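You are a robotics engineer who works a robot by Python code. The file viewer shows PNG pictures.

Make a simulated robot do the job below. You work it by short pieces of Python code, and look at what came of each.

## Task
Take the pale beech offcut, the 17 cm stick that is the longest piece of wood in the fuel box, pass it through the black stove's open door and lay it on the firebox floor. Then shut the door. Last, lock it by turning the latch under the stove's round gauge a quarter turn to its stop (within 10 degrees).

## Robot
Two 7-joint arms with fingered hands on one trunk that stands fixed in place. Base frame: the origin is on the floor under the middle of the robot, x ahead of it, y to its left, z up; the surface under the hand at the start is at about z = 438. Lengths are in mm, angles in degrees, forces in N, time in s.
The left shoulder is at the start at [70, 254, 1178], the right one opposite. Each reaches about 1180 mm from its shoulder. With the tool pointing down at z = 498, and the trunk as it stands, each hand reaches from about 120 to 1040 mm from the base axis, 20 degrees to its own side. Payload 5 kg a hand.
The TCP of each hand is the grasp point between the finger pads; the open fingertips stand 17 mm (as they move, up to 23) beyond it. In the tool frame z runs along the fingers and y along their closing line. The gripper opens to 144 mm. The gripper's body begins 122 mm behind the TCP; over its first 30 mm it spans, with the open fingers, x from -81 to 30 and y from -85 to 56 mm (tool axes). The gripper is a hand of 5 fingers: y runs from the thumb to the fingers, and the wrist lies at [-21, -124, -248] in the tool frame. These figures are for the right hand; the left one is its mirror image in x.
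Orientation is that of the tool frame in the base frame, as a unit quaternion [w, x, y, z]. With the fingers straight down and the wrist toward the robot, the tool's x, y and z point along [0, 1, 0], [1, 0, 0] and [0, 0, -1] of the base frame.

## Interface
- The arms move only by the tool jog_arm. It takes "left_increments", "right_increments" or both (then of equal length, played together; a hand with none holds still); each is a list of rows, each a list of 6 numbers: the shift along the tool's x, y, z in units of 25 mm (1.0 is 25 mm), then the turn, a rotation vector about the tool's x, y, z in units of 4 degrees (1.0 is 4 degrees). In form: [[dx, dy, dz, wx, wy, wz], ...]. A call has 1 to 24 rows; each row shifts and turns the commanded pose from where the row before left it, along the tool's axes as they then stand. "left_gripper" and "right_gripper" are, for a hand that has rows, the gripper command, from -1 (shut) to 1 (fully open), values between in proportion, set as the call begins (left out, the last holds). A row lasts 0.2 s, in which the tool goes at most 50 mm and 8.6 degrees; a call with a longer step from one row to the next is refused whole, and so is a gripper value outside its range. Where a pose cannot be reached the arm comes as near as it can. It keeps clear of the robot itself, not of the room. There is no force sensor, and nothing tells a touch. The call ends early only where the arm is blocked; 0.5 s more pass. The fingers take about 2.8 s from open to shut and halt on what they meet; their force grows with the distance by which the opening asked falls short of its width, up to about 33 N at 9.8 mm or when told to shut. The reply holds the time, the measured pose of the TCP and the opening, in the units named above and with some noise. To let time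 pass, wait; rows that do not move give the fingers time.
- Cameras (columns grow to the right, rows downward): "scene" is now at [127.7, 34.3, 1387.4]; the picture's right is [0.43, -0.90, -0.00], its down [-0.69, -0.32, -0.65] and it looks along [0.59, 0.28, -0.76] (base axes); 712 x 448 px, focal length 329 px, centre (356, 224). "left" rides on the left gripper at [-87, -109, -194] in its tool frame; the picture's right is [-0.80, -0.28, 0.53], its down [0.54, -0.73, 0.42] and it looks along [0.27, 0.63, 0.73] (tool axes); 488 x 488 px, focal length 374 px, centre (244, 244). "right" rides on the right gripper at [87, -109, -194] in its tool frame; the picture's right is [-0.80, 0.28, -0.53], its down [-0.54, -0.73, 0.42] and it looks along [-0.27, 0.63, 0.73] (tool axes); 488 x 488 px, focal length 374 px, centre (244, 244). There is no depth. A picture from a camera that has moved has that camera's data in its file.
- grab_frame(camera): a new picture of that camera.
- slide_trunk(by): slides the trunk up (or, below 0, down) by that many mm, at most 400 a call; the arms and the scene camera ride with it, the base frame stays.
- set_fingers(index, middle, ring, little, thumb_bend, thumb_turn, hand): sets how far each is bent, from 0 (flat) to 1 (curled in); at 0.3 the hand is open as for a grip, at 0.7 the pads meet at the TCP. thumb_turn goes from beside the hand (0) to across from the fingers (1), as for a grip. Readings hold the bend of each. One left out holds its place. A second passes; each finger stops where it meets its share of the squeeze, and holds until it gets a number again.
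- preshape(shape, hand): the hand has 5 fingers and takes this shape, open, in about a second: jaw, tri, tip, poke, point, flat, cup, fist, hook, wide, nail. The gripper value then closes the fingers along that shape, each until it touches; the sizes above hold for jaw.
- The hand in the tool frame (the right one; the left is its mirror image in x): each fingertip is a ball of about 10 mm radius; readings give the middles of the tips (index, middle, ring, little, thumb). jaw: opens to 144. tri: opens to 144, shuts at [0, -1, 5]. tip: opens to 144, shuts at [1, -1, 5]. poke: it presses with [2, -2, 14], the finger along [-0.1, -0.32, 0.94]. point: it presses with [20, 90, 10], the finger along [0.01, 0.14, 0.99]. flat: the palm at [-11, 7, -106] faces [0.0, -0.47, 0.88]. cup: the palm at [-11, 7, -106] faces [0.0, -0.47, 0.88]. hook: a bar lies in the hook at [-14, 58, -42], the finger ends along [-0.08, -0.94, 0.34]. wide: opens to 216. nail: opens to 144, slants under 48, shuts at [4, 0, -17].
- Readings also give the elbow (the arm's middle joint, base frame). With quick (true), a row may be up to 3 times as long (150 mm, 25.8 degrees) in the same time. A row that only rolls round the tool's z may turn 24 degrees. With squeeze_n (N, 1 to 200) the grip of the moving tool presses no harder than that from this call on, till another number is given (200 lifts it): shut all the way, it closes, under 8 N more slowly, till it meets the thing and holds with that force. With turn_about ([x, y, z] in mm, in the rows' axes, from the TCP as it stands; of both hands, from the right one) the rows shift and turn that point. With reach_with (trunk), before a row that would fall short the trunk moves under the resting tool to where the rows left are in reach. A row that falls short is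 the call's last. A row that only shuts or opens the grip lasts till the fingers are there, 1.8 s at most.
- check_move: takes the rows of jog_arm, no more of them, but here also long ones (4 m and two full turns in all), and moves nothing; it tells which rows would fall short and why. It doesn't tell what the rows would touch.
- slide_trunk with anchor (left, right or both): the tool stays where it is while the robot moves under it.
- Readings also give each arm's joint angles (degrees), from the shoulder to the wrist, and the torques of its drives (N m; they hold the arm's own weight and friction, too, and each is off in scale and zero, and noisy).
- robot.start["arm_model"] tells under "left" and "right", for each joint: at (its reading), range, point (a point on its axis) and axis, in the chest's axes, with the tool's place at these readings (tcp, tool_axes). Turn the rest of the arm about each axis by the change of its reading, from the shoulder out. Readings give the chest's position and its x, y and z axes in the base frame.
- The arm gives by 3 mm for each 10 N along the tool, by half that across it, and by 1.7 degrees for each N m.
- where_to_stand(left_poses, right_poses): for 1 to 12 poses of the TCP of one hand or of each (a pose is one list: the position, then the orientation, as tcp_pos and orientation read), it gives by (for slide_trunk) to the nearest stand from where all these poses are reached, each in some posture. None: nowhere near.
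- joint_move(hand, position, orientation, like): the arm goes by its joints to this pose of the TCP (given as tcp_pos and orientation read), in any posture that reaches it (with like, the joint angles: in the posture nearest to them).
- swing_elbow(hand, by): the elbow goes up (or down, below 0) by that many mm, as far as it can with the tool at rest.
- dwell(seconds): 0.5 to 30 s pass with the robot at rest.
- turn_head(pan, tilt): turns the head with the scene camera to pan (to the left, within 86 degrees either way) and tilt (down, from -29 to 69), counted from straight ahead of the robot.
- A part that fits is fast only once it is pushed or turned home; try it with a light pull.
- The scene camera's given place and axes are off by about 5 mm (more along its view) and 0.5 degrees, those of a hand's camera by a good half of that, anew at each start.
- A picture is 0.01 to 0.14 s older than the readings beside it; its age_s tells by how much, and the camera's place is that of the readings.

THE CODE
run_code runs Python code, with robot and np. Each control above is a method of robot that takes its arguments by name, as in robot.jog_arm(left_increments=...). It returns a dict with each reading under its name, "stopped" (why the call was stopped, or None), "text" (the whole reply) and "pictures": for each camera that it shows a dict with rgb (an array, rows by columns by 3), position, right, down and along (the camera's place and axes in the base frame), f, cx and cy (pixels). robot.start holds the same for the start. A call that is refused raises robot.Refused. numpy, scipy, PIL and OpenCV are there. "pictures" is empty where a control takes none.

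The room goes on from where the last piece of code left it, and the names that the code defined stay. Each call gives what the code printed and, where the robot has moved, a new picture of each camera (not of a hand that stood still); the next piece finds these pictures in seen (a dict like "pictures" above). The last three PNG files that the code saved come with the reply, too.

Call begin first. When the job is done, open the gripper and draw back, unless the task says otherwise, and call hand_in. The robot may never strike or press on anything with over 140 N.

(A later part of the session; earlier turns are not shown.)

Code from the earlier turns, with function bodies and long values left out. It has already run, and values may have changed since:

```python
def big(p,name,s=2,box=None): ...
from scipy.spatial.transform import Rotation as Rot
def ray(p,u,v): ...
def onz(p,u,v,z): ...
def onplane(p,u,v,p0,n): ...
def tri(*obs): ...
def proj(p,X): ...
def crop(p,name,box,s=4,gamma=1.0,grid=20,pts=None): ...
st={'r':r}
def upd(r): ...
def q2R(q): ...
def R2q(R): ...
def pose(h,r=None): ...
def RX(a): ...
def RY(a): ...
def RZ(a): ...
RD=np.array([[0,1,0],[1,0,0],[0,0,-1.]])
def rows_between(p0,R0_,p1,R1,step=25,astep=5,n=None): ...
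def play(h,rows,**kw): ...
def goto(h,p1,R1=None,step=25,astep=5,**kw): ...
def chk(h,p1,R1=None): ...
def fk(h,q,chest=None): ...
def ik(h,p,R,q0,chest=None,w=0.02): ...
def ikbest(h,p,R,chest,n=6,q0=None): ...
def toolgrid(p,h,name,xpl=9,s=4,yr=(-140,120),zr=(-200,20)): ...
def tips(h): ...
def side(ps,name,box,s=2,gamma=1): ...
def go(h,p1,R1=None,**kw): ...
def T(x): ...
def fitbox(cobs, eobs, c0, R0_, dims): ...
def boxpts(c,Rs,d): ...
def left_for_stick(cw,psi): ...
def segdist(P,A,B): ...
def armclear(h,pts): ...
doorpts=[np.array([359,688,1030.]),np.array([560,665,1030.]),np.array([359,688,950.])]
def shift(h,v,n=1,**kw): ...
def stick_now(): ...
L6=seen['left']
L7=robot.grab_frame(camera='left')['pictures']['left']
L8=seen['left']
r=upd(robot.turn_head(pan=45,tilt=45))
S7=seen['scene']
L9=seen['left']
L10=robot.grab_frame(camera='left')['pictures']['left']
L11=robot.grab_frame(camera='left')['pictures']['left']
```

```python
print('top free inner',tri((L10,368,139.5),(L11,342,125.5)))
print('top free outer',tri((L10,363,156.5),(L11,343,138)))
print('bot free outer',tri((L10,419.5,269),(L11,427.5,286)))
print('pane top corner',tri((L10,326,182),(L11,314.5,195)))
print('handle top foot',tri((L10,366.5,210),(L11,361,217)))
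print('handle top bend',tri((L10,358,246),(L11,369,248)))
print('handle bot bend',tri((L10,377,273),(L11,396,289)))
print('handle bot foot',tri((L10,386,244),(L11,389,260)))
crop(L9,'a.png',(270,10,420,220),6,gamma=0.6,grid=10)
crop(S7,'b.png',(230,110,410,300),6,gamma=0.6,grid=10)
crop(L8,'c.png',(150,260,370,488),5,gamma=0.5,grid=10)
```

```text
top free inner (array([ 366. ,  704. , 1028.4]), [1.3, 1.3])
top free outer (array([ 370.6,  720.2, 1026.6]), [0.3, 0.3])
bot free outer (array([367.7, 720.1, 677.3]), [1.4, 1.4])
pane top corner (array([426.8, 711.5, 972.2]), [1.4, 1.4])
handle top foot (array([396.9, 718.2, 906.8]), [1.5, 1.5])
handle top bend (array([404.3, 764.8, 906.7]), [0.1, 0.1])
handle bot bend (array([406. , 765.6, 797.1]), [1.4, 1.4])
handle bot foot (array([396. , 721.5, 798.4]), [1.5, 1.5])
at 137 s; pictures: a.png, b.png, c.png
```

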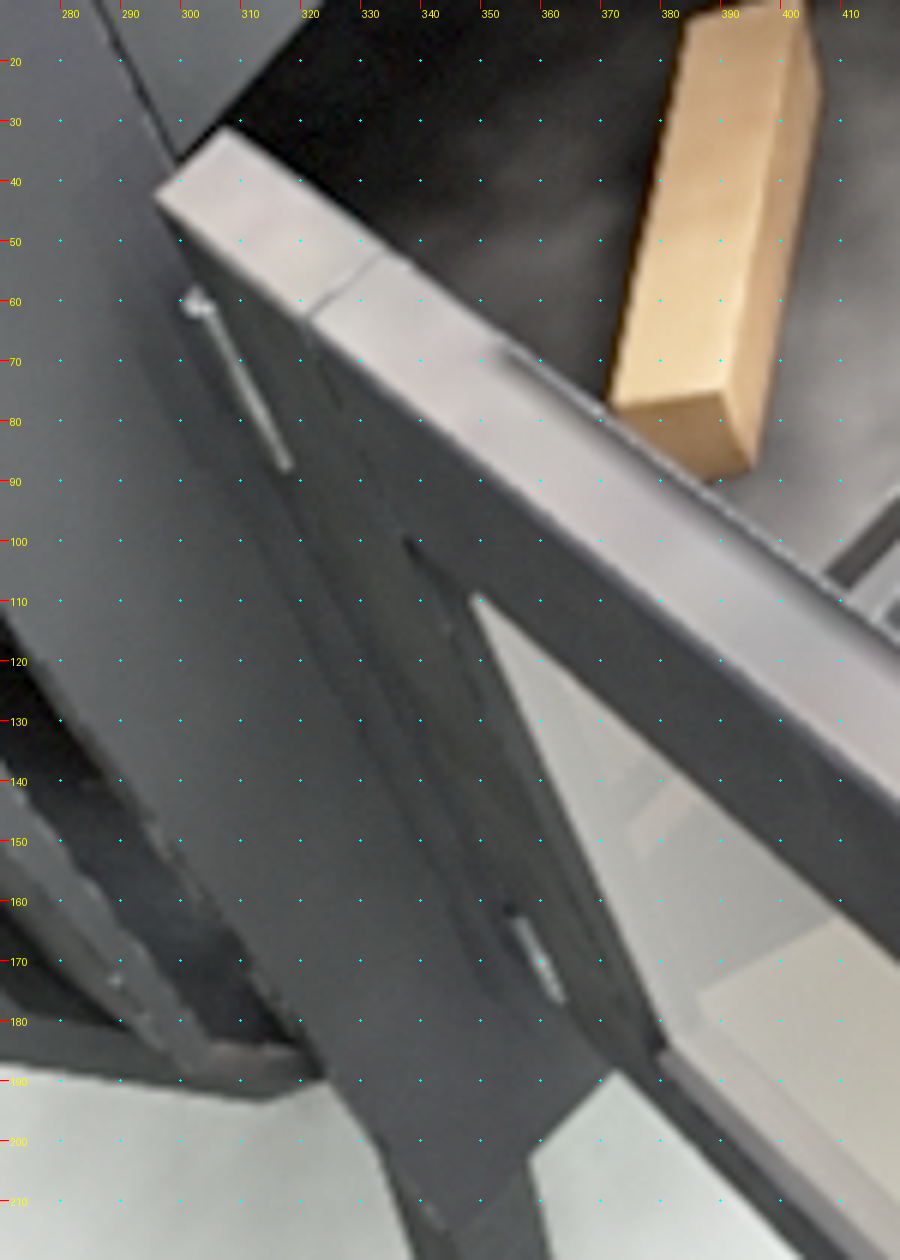

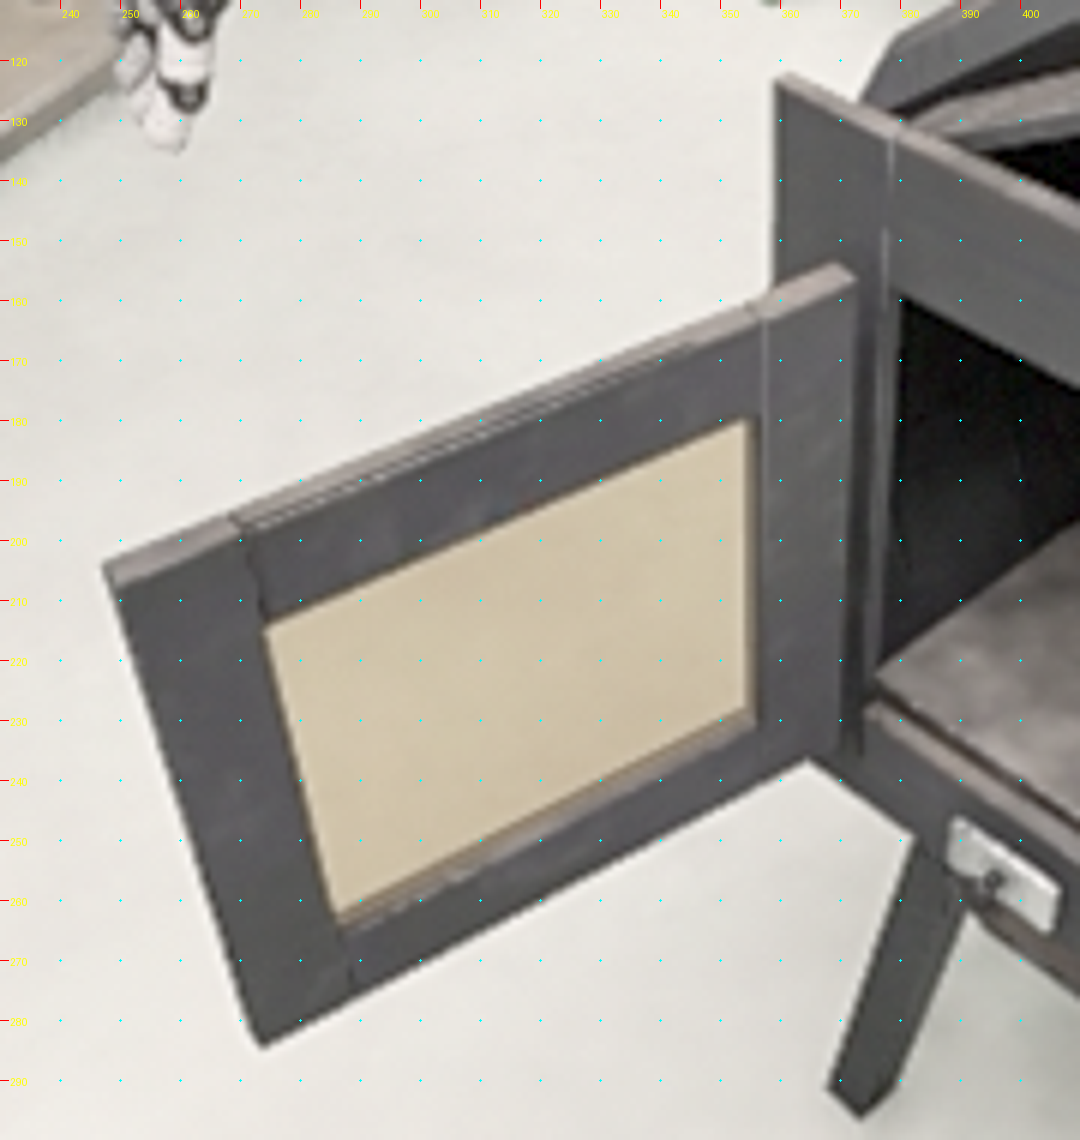

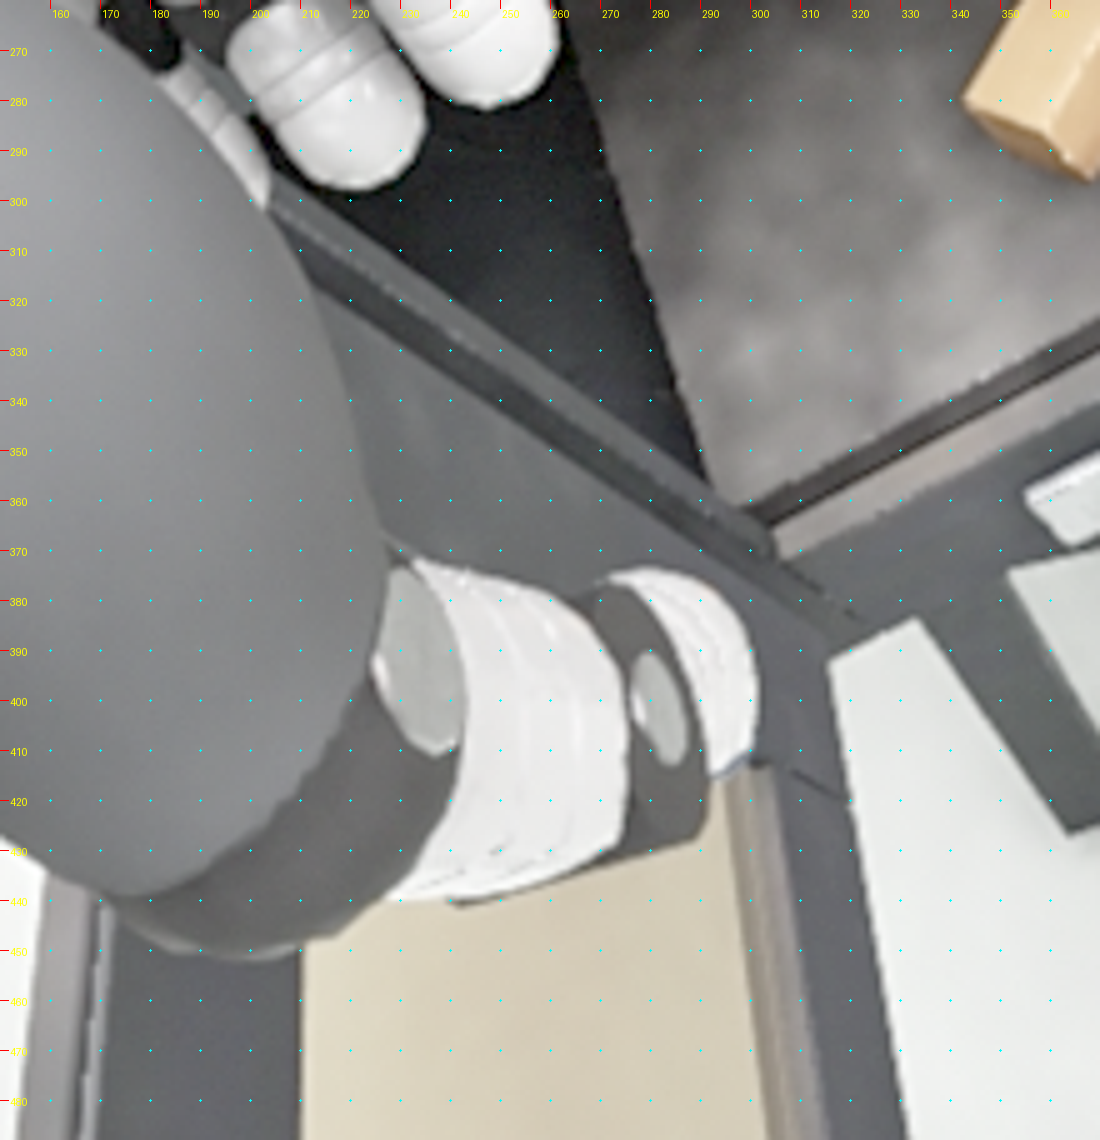

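```python
print('hinge-end outer',tri((L9,295.5,42.5),(S7,369.5,153.5)),onz(L9,295.5,42.5,1027.5))
print('hinge-end inner',tri((L9,307.5,31),(S7,372.5,157)),onz(L9,307.5,31,1027.5))
print('joint outer',onz(L9,321,63,1027.5),'far',onz(L9,419,145,1027.5))
for z in (985,995,1005): print('pin top',onz(L9,303,60,z))
print('top free',tri((L10,368,139.5),(L11,342,125.5),(S7,249.5,208)),tri((L10,363,156.5),(L11,343,138),(S7,247,204)))
print('plate TL',tri((L9,215,33),(S7,359,123.5)))
```

```text
hinge-end outer (array([ 762.9,  651.8, 1030.4]), [0.1, 0.1]) [ 766.45115352  650.23749169 1027.5       ]
hinge-end inner (array([ 758. ,  633.7, 1030.3]), [1.5, 1.5]) [ 764.05844772  631.29192808 1027.5       ]
joint outer [ 707.08274253  660.280251   1027.5       ] far [ 541.70696155  690.36773701 1027.5       ]
pin top [784.60363435 643.96790059 985.        ]
pin top [772.64963912 649.13309078 995.        ]
pin top [ 760.6956439   654.29828096 1005.        ]
top free (array([ 365.6,  702.7, 1026.8]), [2.0, 0.8, 1.2]) (array([ 369.8,  720.6, 1026.8]), [1.0, 0.6, 1.5])
plate TL (array([ 785.4,  719.3, 1100.7]), [2.9, 2.9])
at 137 s; pictures: none, as the robot has not moved
```

```python
HG=np.array([764,651.5])
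def door_frame(th):
    t=np.radians(th); along=np.array([-np.sin(t),-np.cos(t),0]); out=np.array([-np.cos(t),np.sin(t),0]); return along,out
TIP=np.array([-2,-2,4.])   # centre of the poking fingertip ball, left tool frame
def push_pose(th,gap=0,al=320,z=1000,pitch=20):
    along,out=door_frame(th)
    ball=np.r_[HG,z]+along*al+out*(10+gap)
    yaw=-10-45*th/100
    R=RZ(yaw)@RY(-(90-pitch))@RD
    return ball-R@TIP,R
print(door_frame(100))
chest=np.array(st['r']['chest position']);print(chest)
for zc in (1382,1260):
  q=np.array([0,50,10,80,120,-30,-100.])
  for th in (100,75,50,25,0):
    p_,R_=push_pose(th);q,e=ik('left',p_,R_,q,[3,0,zc]);J=fk('left',q,[3,0,zc])[2];print(zc,th,p_.round(),q.round(),round(e,1),J[3].round(),J[5].round())
```

```text
(array([-0.98480775,  0.17364818,  0.        ]), array([0.17364818, 0.98480775, 0.        ]))
[   4.3    3.5 1381.2]
1382 100 [ 450.  721. 1003.] [  -8.   51.   29.   48.  153. -108.  -99.] 0.0 [  62.  625. 1095.] [310. 959. 971.]
1382 75 [ 451.  582. 1003.] [-26.  33.  40.  87. 149. -80. -97.] 0.0 [ -73.  524. 1025.] [267. 788. 971.]
1382 50 [ 511.  457. 1003.] [-27.  20.  34. 107. 139. -57. -98.] 0.0 [-100.  433.  982.] [290. 623. 971.]
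1382 25 [ 618.  369. 1003.] [ -19.   13.   21.  112.  127.  -36. -100.] 0.0 [-48. 372. 943.] [368. 489. 971.]
1382 0 [ 751.  334. 1003.] [  -5.    8.   12.  105.  117.  -20. -103.] 0.0 [ 60. 327. 918.] [483. 403. 971.]
1260 100 [ 450.  721. 1003.] [-16.  52.  41.  65. 156. -99. -87.] 0.0 [ 22. 636. 991.] [310. 959. 971.]
1260 75 [ 451.  582. 1003.] [-28.  34.  49.  99. 148. -74. -84.] 0.0 [-84. 538. 919.] [267. 788. 971.]
1260 50 [ 511.  457. 1003.] [-28.  25.  40. 119. 136. -49. -84.] 0.0 [-105.  469.  880.] [290. 623. 971.]
1260 25 [ 618.  369. 1003.] [-21.  26.  20. 125. 121. -20. -82.] 0.0 [-50. 470. 861.] [368. 489. 971.]
1260 0 [ 751.  334. 1003.] [ -4.  35.  -3. 118. 125.   8. -91.] 0.0 [ 78. 519. 873.] [483. 403. 971.]
at 137 s; pictures: none, as the robot has not moved
```

```python
def push_pose(th,gap=0,al=320,z=1003,pitch=30):
    along,out=door_frame(th)
    ball=np.r_[HG,z]+along*al+out*(10+gap)
    yaw=-8-40*th/100
    R=RZ(yaw)@RY(-(90-pitch))@RD
    return ball-R@TIP,R
q=np.array([0,50,10,80,120,-30,-100.])
for th in (100,75,50,25,0):
    p_,R_=push_pose(th);q,e=ik('left',p_,R_,q);J=fk('left',q)[2];print(th,p_.round(),q.round(),round(e,1),J[3].round(),J[5].round())
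Pt,Rt=push_pose(100,gap=90,z=1130)
qt,e=ik('left',Pt,Rt,np.array([0,60,15,70,130,-90,-80.]));print(Pt,qt.round(),e)
qc=np.array(st['r']['left_joint angles'])
for s in np.linspace(0,1,11):
    t,R,J=fk('left',qc+(qt-qc)*s);print(round(s,2),t.round(),R[:,2].round(2),J[3].round(),J[5].round())
```

```text
100 [ 450.  720. 1007.] [-21.  49.  38.  64. 148. -93. -97.] 0.0 [  -7.  626. 1101.] [ 281.  940. 1023.]
75 [ 452.  581. 1007.] [-33.  33.  43.  97. 142. -68. -93.] 0.0 [-116.  532. 1049.] [ 246.  769. 1023.]
50 [ 511.  456. 1007.] [-33.  25.  33. 116. 131. -43. -90.] 0.0 [-135.  469. 1015.] [ 277.  605. 1023.]
25 [ 618.  368. 1007.] [-25.  28.  13. 120. 120. -14. -87.] 0.0 [-71. 486. 996.] [ 361.  474. 1023.]
0 [ 752.  334. 1007.] [ -6.  35.  -9. 112. 128.  12. -96.] 0.0 [ 67. 520. 992.] [ 480.  394. 1023.]
[ 466.06382065  808.71763773 1133.73205081] [  -8.   58.   44.   53.  142. -101.  -85.] 0.002478690517975354
0.0 [ 477.  900. 1093.] [ 0.01 -0.09 -1.  ] [ 236.  696. 1380.] [ 484. 1048. 1329.]
0.1 [ 527.  846. 1074.] [ 0.04 -0.19 -0.98] [ 249.  690. 1358.] [ 528. 1016. 1295.]
0.2 [ 567.  794. 1058.] [ 0.08 -0.29 -0.95] [ 257.  685. 1333.] [ 560.  986. 1260.]
0.3 [ 595.  747. 1048.] [ 0.11 -0.39 -0.91] [ 258.  680. 1304.] [ 580.  960. 1227.]
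0.4 [ 612.  711. 1044.] [ 0.14 -0.49 -0.86] [ 253.  676. 1274.] [ 586.  942. 1196.]
0.5 [ 619.  689. 1046.] [ 0.19 -0.58 -0.79] [ 239.  673. 1244.] [ 577.  934. 1170.]
0.6 [ 614.  683. 1053.] [ 0.24 -0.64 -0.72] [ 218.  671. 1216.] [ 553.  937. 1149.]
0.7 [ 598.  695. 1065.] [ 0.31 -0.69 -0.65] [ 189.  669. 1190.] [ 514.  951. 1135.]
0.8 [ 569.  722. 1082.] [ 0.4  -0.7  -0.59] [ 152.  668. 1170.] [ 457.  973. 1128.]
0.9 [ 525.  762. 1104.] [ 0.49 -0.69 -0.54] [ 109.  667. 1155.] [ 385. 1001. 1133.]
1.0 [ 466.  809. 1134.] [ 0.58 -0.64 -0.5 ] [  61.  665. 1148.] [ 297. 1029. 1150.]
at 137 s; pictures: none, as the robot has not moved
```

```python
r=upd(robot.slide_trunk(by=220));print(r['left_tcp_pos'],r['chest position'])
r=upd(robot.preshape(shape='poke',hand='left'));print(r['left_fingertips'],r['left_bend'])
r=upd(robot.joint_move(hand='left',position=(Pt+[0,0,220]).tolist(),orientation=R2q(Rt),like=qt.tolist()))
print(r['left_tcp_pos'],r['left_joint angles'],r['left_elbow'])
r=upd(robot.slide_trunk(by=-240));print(r['left_tcp_pos'],r['chest position'],r['left_elbow'],r['left_fingertips'])
r=upd(robot.turn_head(pan=45,tilt=40))
```

```text
[479.9, 901.4, 1309.6] [5.7, 5.0, 1602.6]
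[[-1.5, 8.4, 6.8], [13.4, -4.8, -60.5], [35.6, -10.7, -72.0], [54.0, -13.1, -81.1], [-13.7, -0.3, -56.1]] [0.68, 0.9, 0.92, 0.93, 1.0, 0.96]
[466.7, 809.0, 1353.5] [-6.5, 56.1, 46.8, 53.7, 138.7, -102.8, -82.8] [66.8, 658.9, 1361.9]
[465.6, 807.0, 1114.2] [2.7, 3.9, 1365.6] [68.8, 655.4, 1123.2] [[-3.3, 1.0, 4.5], [13.3, -5.0, -67.3], [35.7, -10.1, -77.5], [52.4, -11.8, -88.0], [-8.3, -3.7, -57.6]]
at 154 s; pictures: scene, right, left
```

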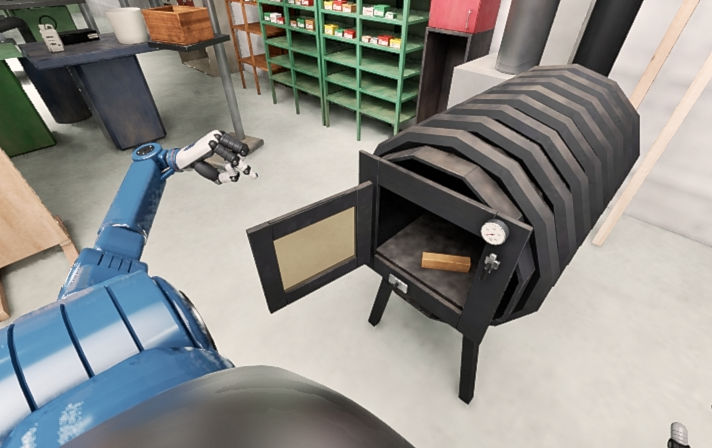

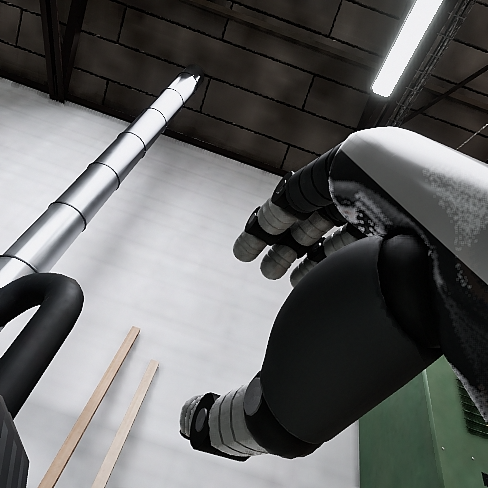

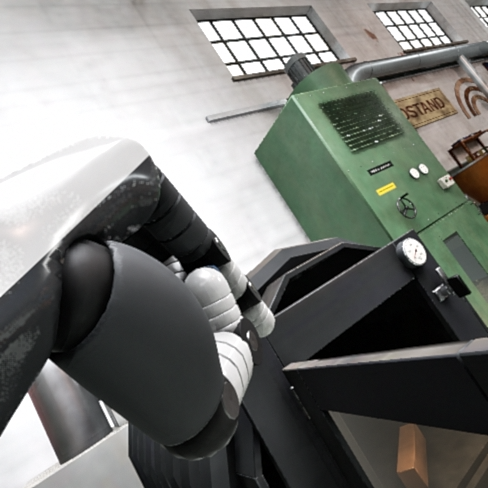

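```python
TIP=np.array(st['r']['left_fingertips'][0])
go('left',*push_pose(100,gap=60),step=20)
go('left',*push_pose(100,gap=8),step=10)
tq0=np.array(st['r']['left_joint torques'])
def arc(h,poses,**kw):
    p0,R0_=pose(h);rows=[]
    for p1,R1 in poses:
        rows+=rows_between(p0,R0_,p1,R1,n=1);p0,R0_=p1,R1
    for i in range(0,1):
        c=robot.check_move(**{h+'_increments':rows[:24]})
        if 'every row is in reach' not in c['text']: print('NOT MOVED',c['text']);raise RuntimeError
    r=play(h,rows,**kw);p,R=pose(h)
    print(h,'at',p,'err',(p-p1).round(1),'ang',round(np.degrees(Rot.from_matrix(R.T@R1).magnitude()),1),'q',r[h+'_joint angles'],'elbow',r[h+'_elbow'],'tq',r[h+'_joint torques'],'tip',r[h+'_fingertips'][0])
    return r
print(tq0)
arc('left',[push_pose(100,gap=g) for g in (5,2,-1)]+[push_pose(t) for t in np.arange(99,84.9,-1)])
def doorpts3(th):
    al,out=door_frame(th);return [np.r_[HG,z]+al*a for a in (0,401) for z in (677,1027)]
ps=robot.grab_frame(camera='scene')['pictures']['scene'];crop(ps,'a.png',(180,130,530,380),3.5,gamma=0.7,grid=0,pts=doorpts3(85))
```

```text
left at [ 462.6  782.9 1003.8] err [ 2.1  1.4 -0.6] ang 0.5 q [-4.7, 50.0, 43.5, 49.1, 134.2, -105.2, -92.4] elbow [69.6, 625.9, 1083.3] w 0.1
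left at [ 449.5  731.7 1003.7] err [-2.   1.4 -0.7] ang 0.3 q [-12.5, 44.0, 47.6, 64.5, 135.1, -98.8, -88.1] elbow [23.0, 599.7, 1047.9] w 0.1
[ 8.91 38.7   9.76 16.68  4.17  0.05  0.16]
left at [ 444.7  638.8 1004.5] err [ 1.4 -0.2  0.1] ang 0.4 q [-20.6, 31.4, 51.7, 87.8, 131.9, -85.1, -83.1] elbow [-45.2, 520.6, 992.8] tq [5.1, 29.59, 9.9, 17.65, 4.21, 0.3, 0.12] tip [-2.8, 0.2, 3.9]
at 162 s; pictures: scene, left, a.png
```

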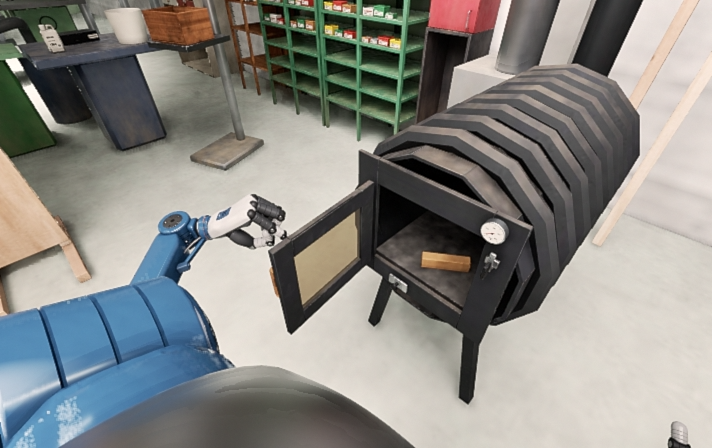

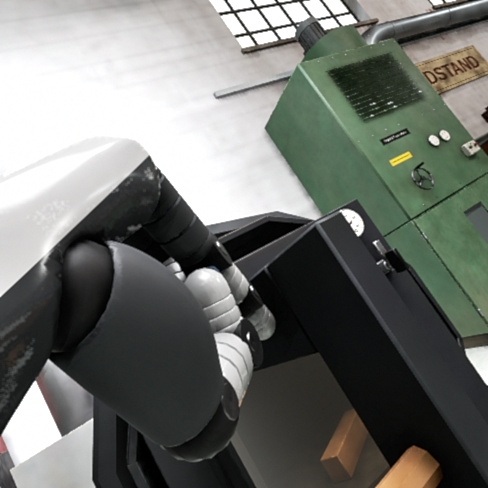

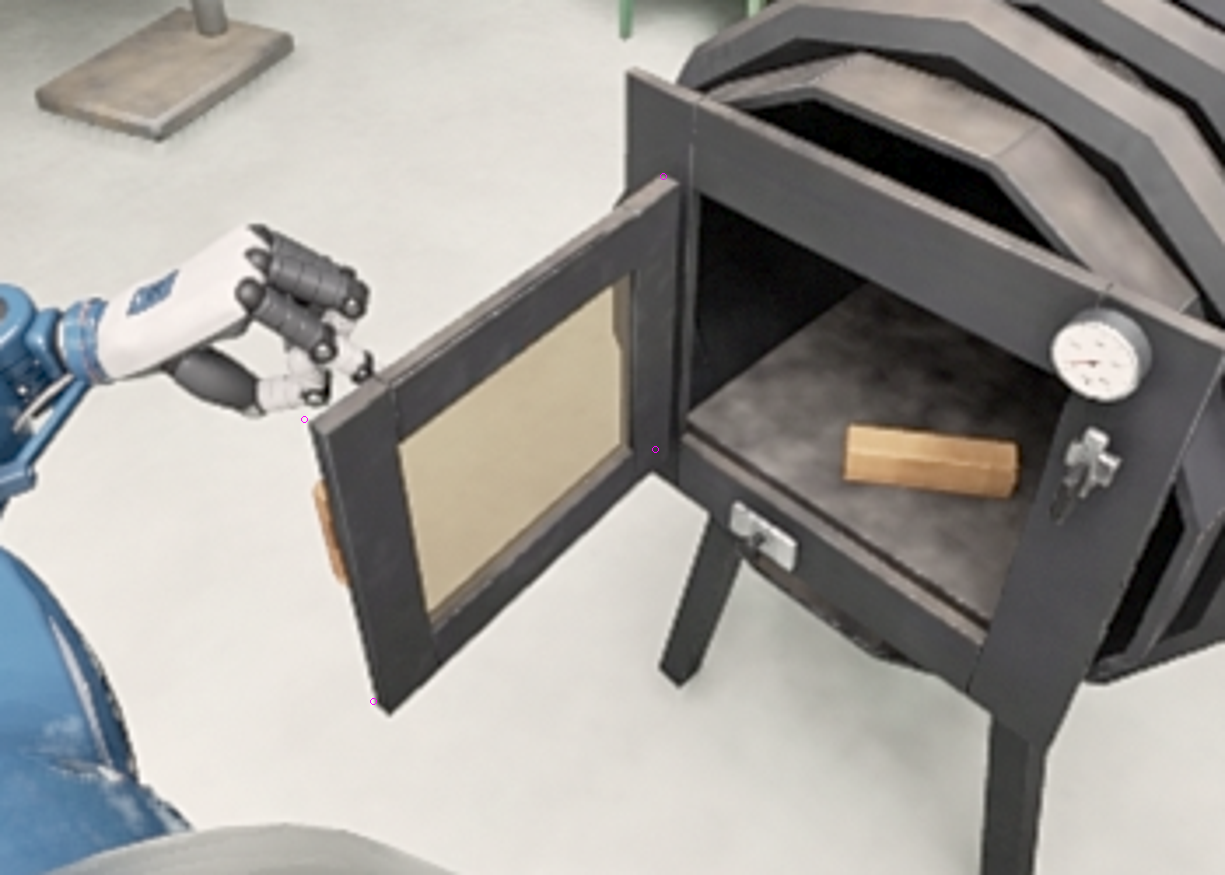

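```python
arc('left',[push_pose(t) for t in np.linspace(83.5,48,24)])
arc('left',[push_pose(t) for t in np.linspace(46.5,10,24)])
r=upd(robot.turn_head(pan=22,tilt=40))
ps=robot.grab_frame(camera='scene')['pictures']['scene'];crop(ps,'a.png',(200,100,500,350),4,gamma=0.7,grid=0,pts=doorpts3(10))
```

```text
left at [ 517.6  450.  1004.8] err [0.5 0.2 0.4] ang 0.2 q [-23.7, 12.3, 40.7, 118.1, 113.3, -55.1, -76.4] elbow [-88.8, 374.1, 936.9] tq [4.65, 14.79, 6.64, 21.39, 3.47, 0.6, 0.15] tip [-2.8, 0.2, 3.9]
left at [ 694.8  340.5 1006.1] err [-0.2 -1.7  1.7] ang 0.4 q [-11.5, 11.8, 14.6, 118.9, 73.3, -22.5, -53.5] elbow [11.2, 358.6, 909.8] tq [15.29, 9.83, 4.71, 24.64, 1.3, 1.67, 0.17] tip [-2.8, 0.2, 3.9]
at 174 s; pictures: scene, left, a.png
```

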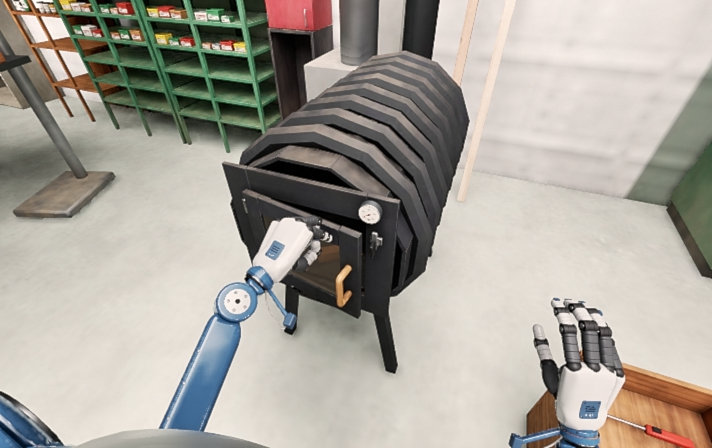

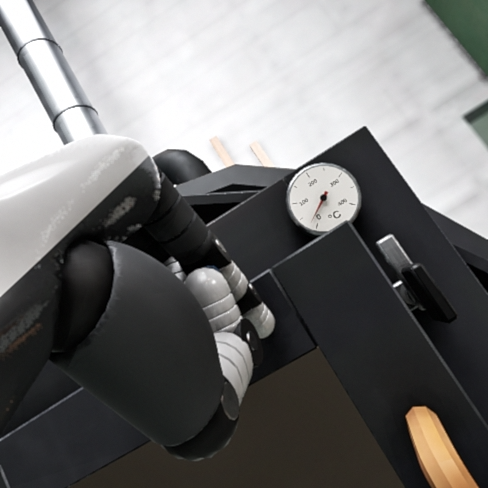

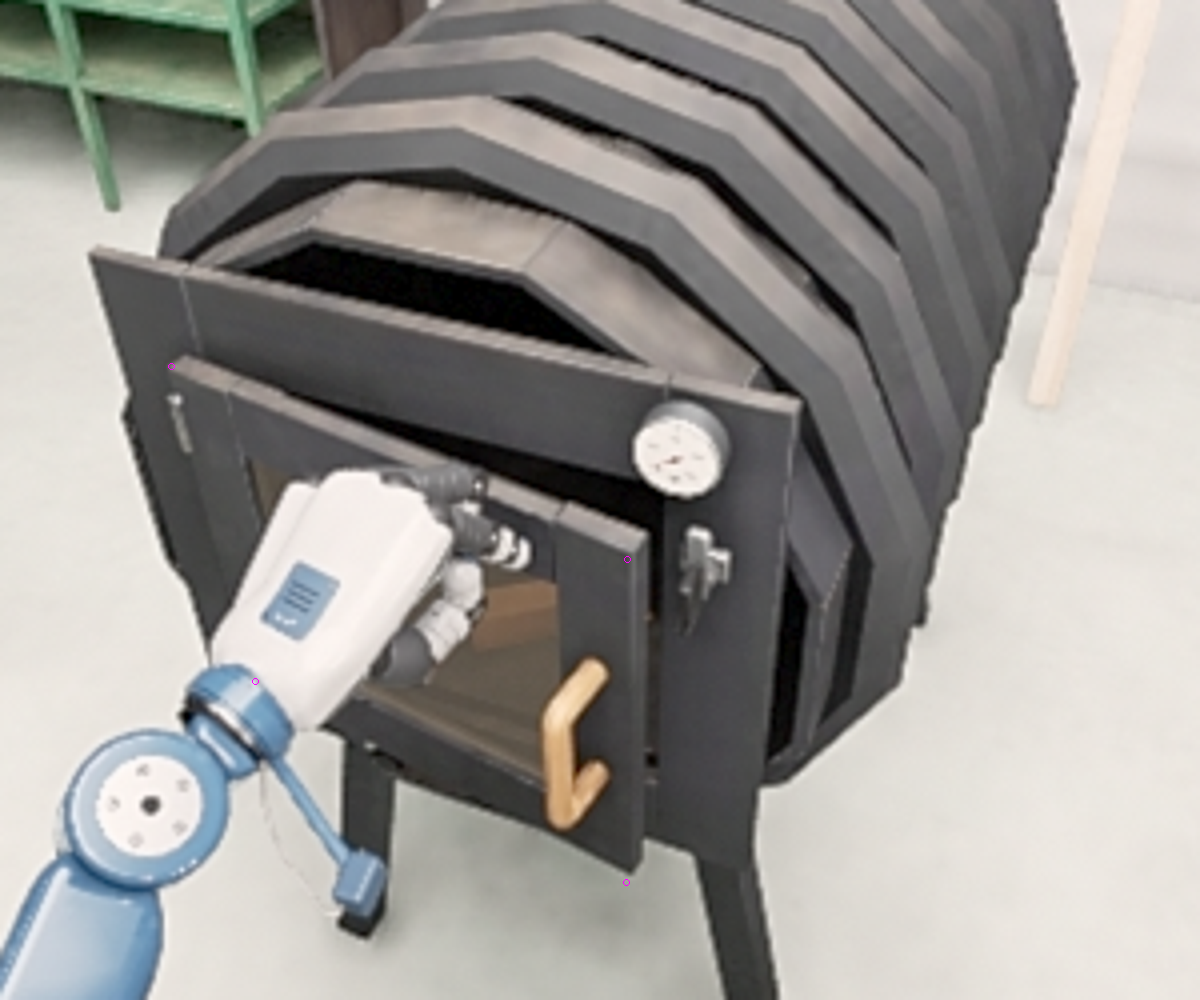

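```python
arc('left',[push_pose(t) for t in np.linspace(9,2,8)])
base=np.array(st['r']['left_joint torques'])
for i in range(9):
    r=shift('left',[2,0,0]);tq=np.array(r['left_joint torques'])
    print(tips('left')[0],(tq-base).round(1),r['left_fingertips'][0])
    if (tq-base)[0]>4.0: break
```

```text
left at [ 740.6  335.9 1005. ] err [ 1.6 -0.1  0.6] ang 0.2 q [-6.6, 11.8, 11.0, 115.1, 62.6, -18.6, -45.6] elbow [51.7, 357.1, 905.8] tq [18.98, 8.61, 4.66, 25.44, 0.83, 1.89, 0.15] tip [-3.6, 1.6, 4.3]
[ 745.5  332.  1003.2] [ 0.3  0.3  0.1 -0.2 -0.  -0.   0.1] [-4.5, 0.0, 3.7]
[ 746.7  332.1 1004.4] [ 1.4 -0.2 -0.3 -0.7 -0.   0.  -0. ] [-4.5, 0.0, 3.7]
[ 748.7  331.9 1002. ] [ 1.   1.2 -0.1 -0.4  0.1  0.   0. ] [-4.5, 0.0, 3.7]
[ 749.4  331.2 1002.4] [ 1.6  0.3 -0.2 -0.4 -0.   0.   0. ] [-4.5, 0.0, 3.7]
[ 751.7  332.2 1003.1] [ 1.   1.1 -0.3 -1.  -0.   0.1  0. ] [-4.5, 0.0, 3.7]
[ 751.5  333.8 1003.1] [ 1.5  1.1 -0.1 -1.2 -0.  -0.1  0. ] [-3.1, -1.1, 4.1]
[ 752.1  332.3 1003.5] [ 2.7 -0.4 -0.8 -1.8 -0.2 -0.1 -0. ] [-3.6, -2.6, 2.8]
[ 751.3  331.6 1001.4] [ 2.9  0.  -1.2 -3.8 -0.3 -0.2 -0.1] [-4.6, -3.4, 2.5]
[ 751.8  333.2 1000.4] [ 3.4 -0.1 -0.6 -3.2 -0.4 -0.  -0. ] [-3.7, -6.5, 1.6]
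at 182 s; pictures: scene, left
```

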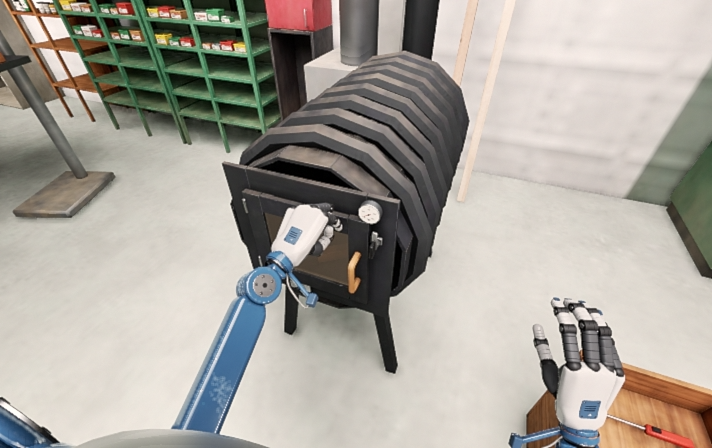

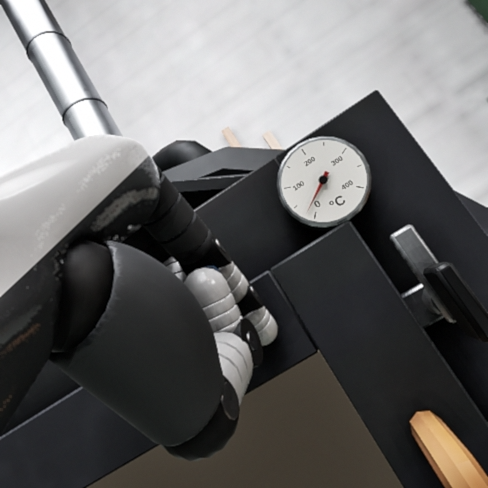

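```python
Lc0=seen['left'];Sc0=seen['scene']
r=shift('left',[-40,0,0],n=5)
r=upd(robot.dwell(seconds=2))
Lc1=robot.grab_frame(camera='left')['pictures']['left'];Sc1=robot.grab_frame(camera='scene')['pictures']['scene']
print(onz(Lc0,350,222,1027),onz(Lc0,270,270,1027))
crop(Lc1,'a.png',(250,90,488,400),4,gamma=0.55)
crop(Lc0,'b.png',(250,90,488,400),4,gamma=0.55)
side([Sc0,Sc1],'c.png',(320,185,410,320),6,0.6)
```

```text
[ 754.34347582  251.63105294 1027.        ] [ 744.93049028  307.67260021 1027.        ]
at 186 s; pictures: scene, left, a.png, b.png, c.png
```

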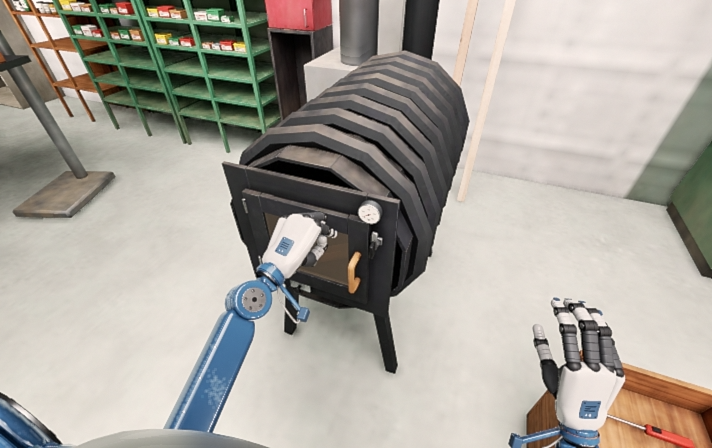

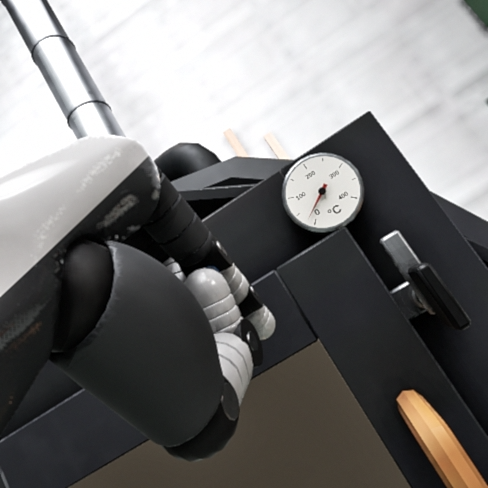

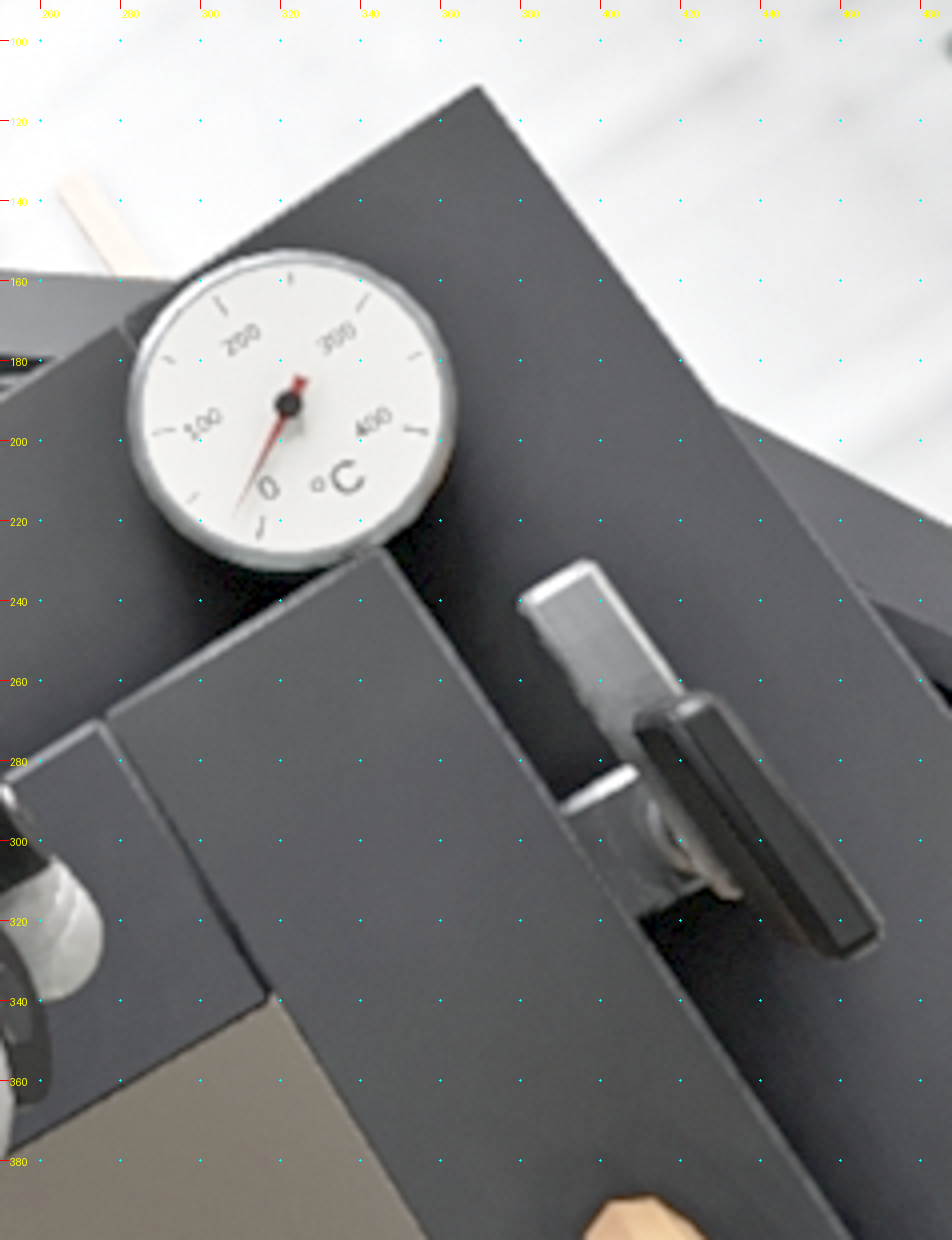

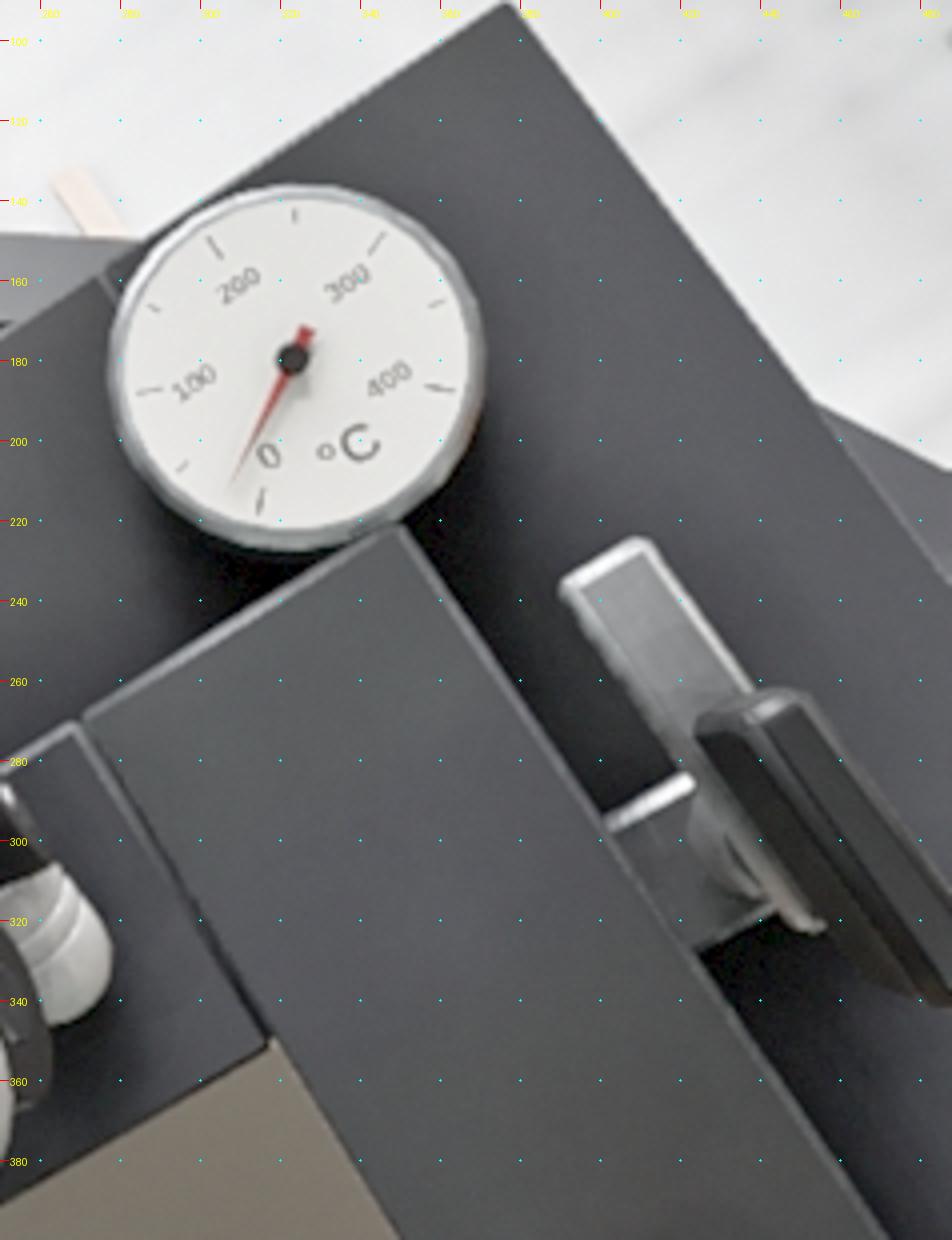

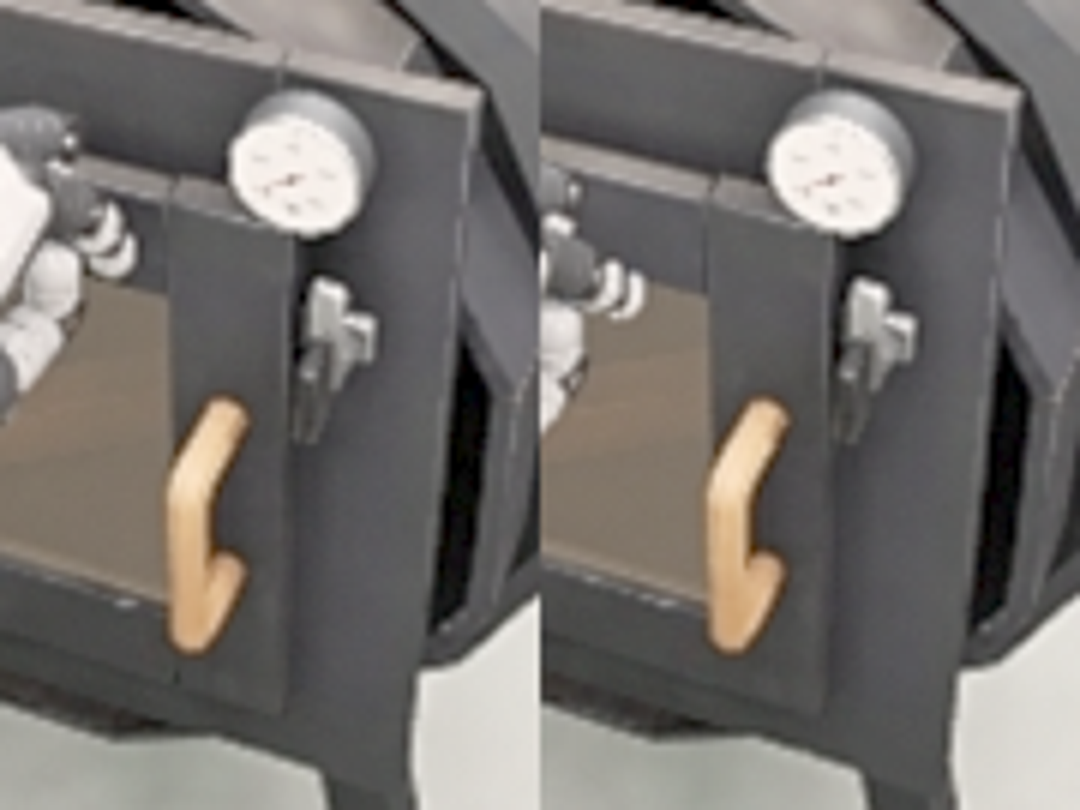

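```python
go('left',[670,240,975],RZ(10)@RY(-65)@RD,step=20,astep=4)
Ld1=robot.grab_frame(camera='left')['pictures']['left']
go('left',[670,260,1040],RZ(0)@RY(-20)@RD,step=20,astep=4)
Ld2=robot.grab_frame(camera='left')['pictures']['left']
def zoomat(p,X,name,w=70,s=7,gamma=0.55,pts=None,grid=10):
    u,v=proj(p,X);crop(p,name,(int(u-w),int(v-w),int(u+w),int(v+w)),s,gamma=gamma,grid=grid,pts=pts)
zoomat(Ld1,[745,230,975],'a.png',w=85,s=6);zoomat(Ld2,[745,230,975],'b.png',w=85,s=6)
print(Ld1['position'],Ld2['position'],Lc1['position'])
```

```text
left at [672.8 238.7 976.2] err [ 2.8 -1.3  1.2] ang 0.5 q [-16.3, 6.1, -10.2, 119.9, -88.9, -22.0, 86.9] elbow [-27.7, 294.6, 903.1] w 0.1
left at [ 667.   261.8 1040.8] err [-3.   1.8  0.8] ang 0.3 q [12.1, 34.2, -15.0, 134.6, 11.6, -81.5, 33.5] elbow [184.6, 511.6, 985.4] w 0.1
[469.1 113.5 957.1] [ 498.6  175.9 1183.1] [ 483.4  286.7 1005.1]
at 194 s; pictures: scene, left, a.png, b.png
```

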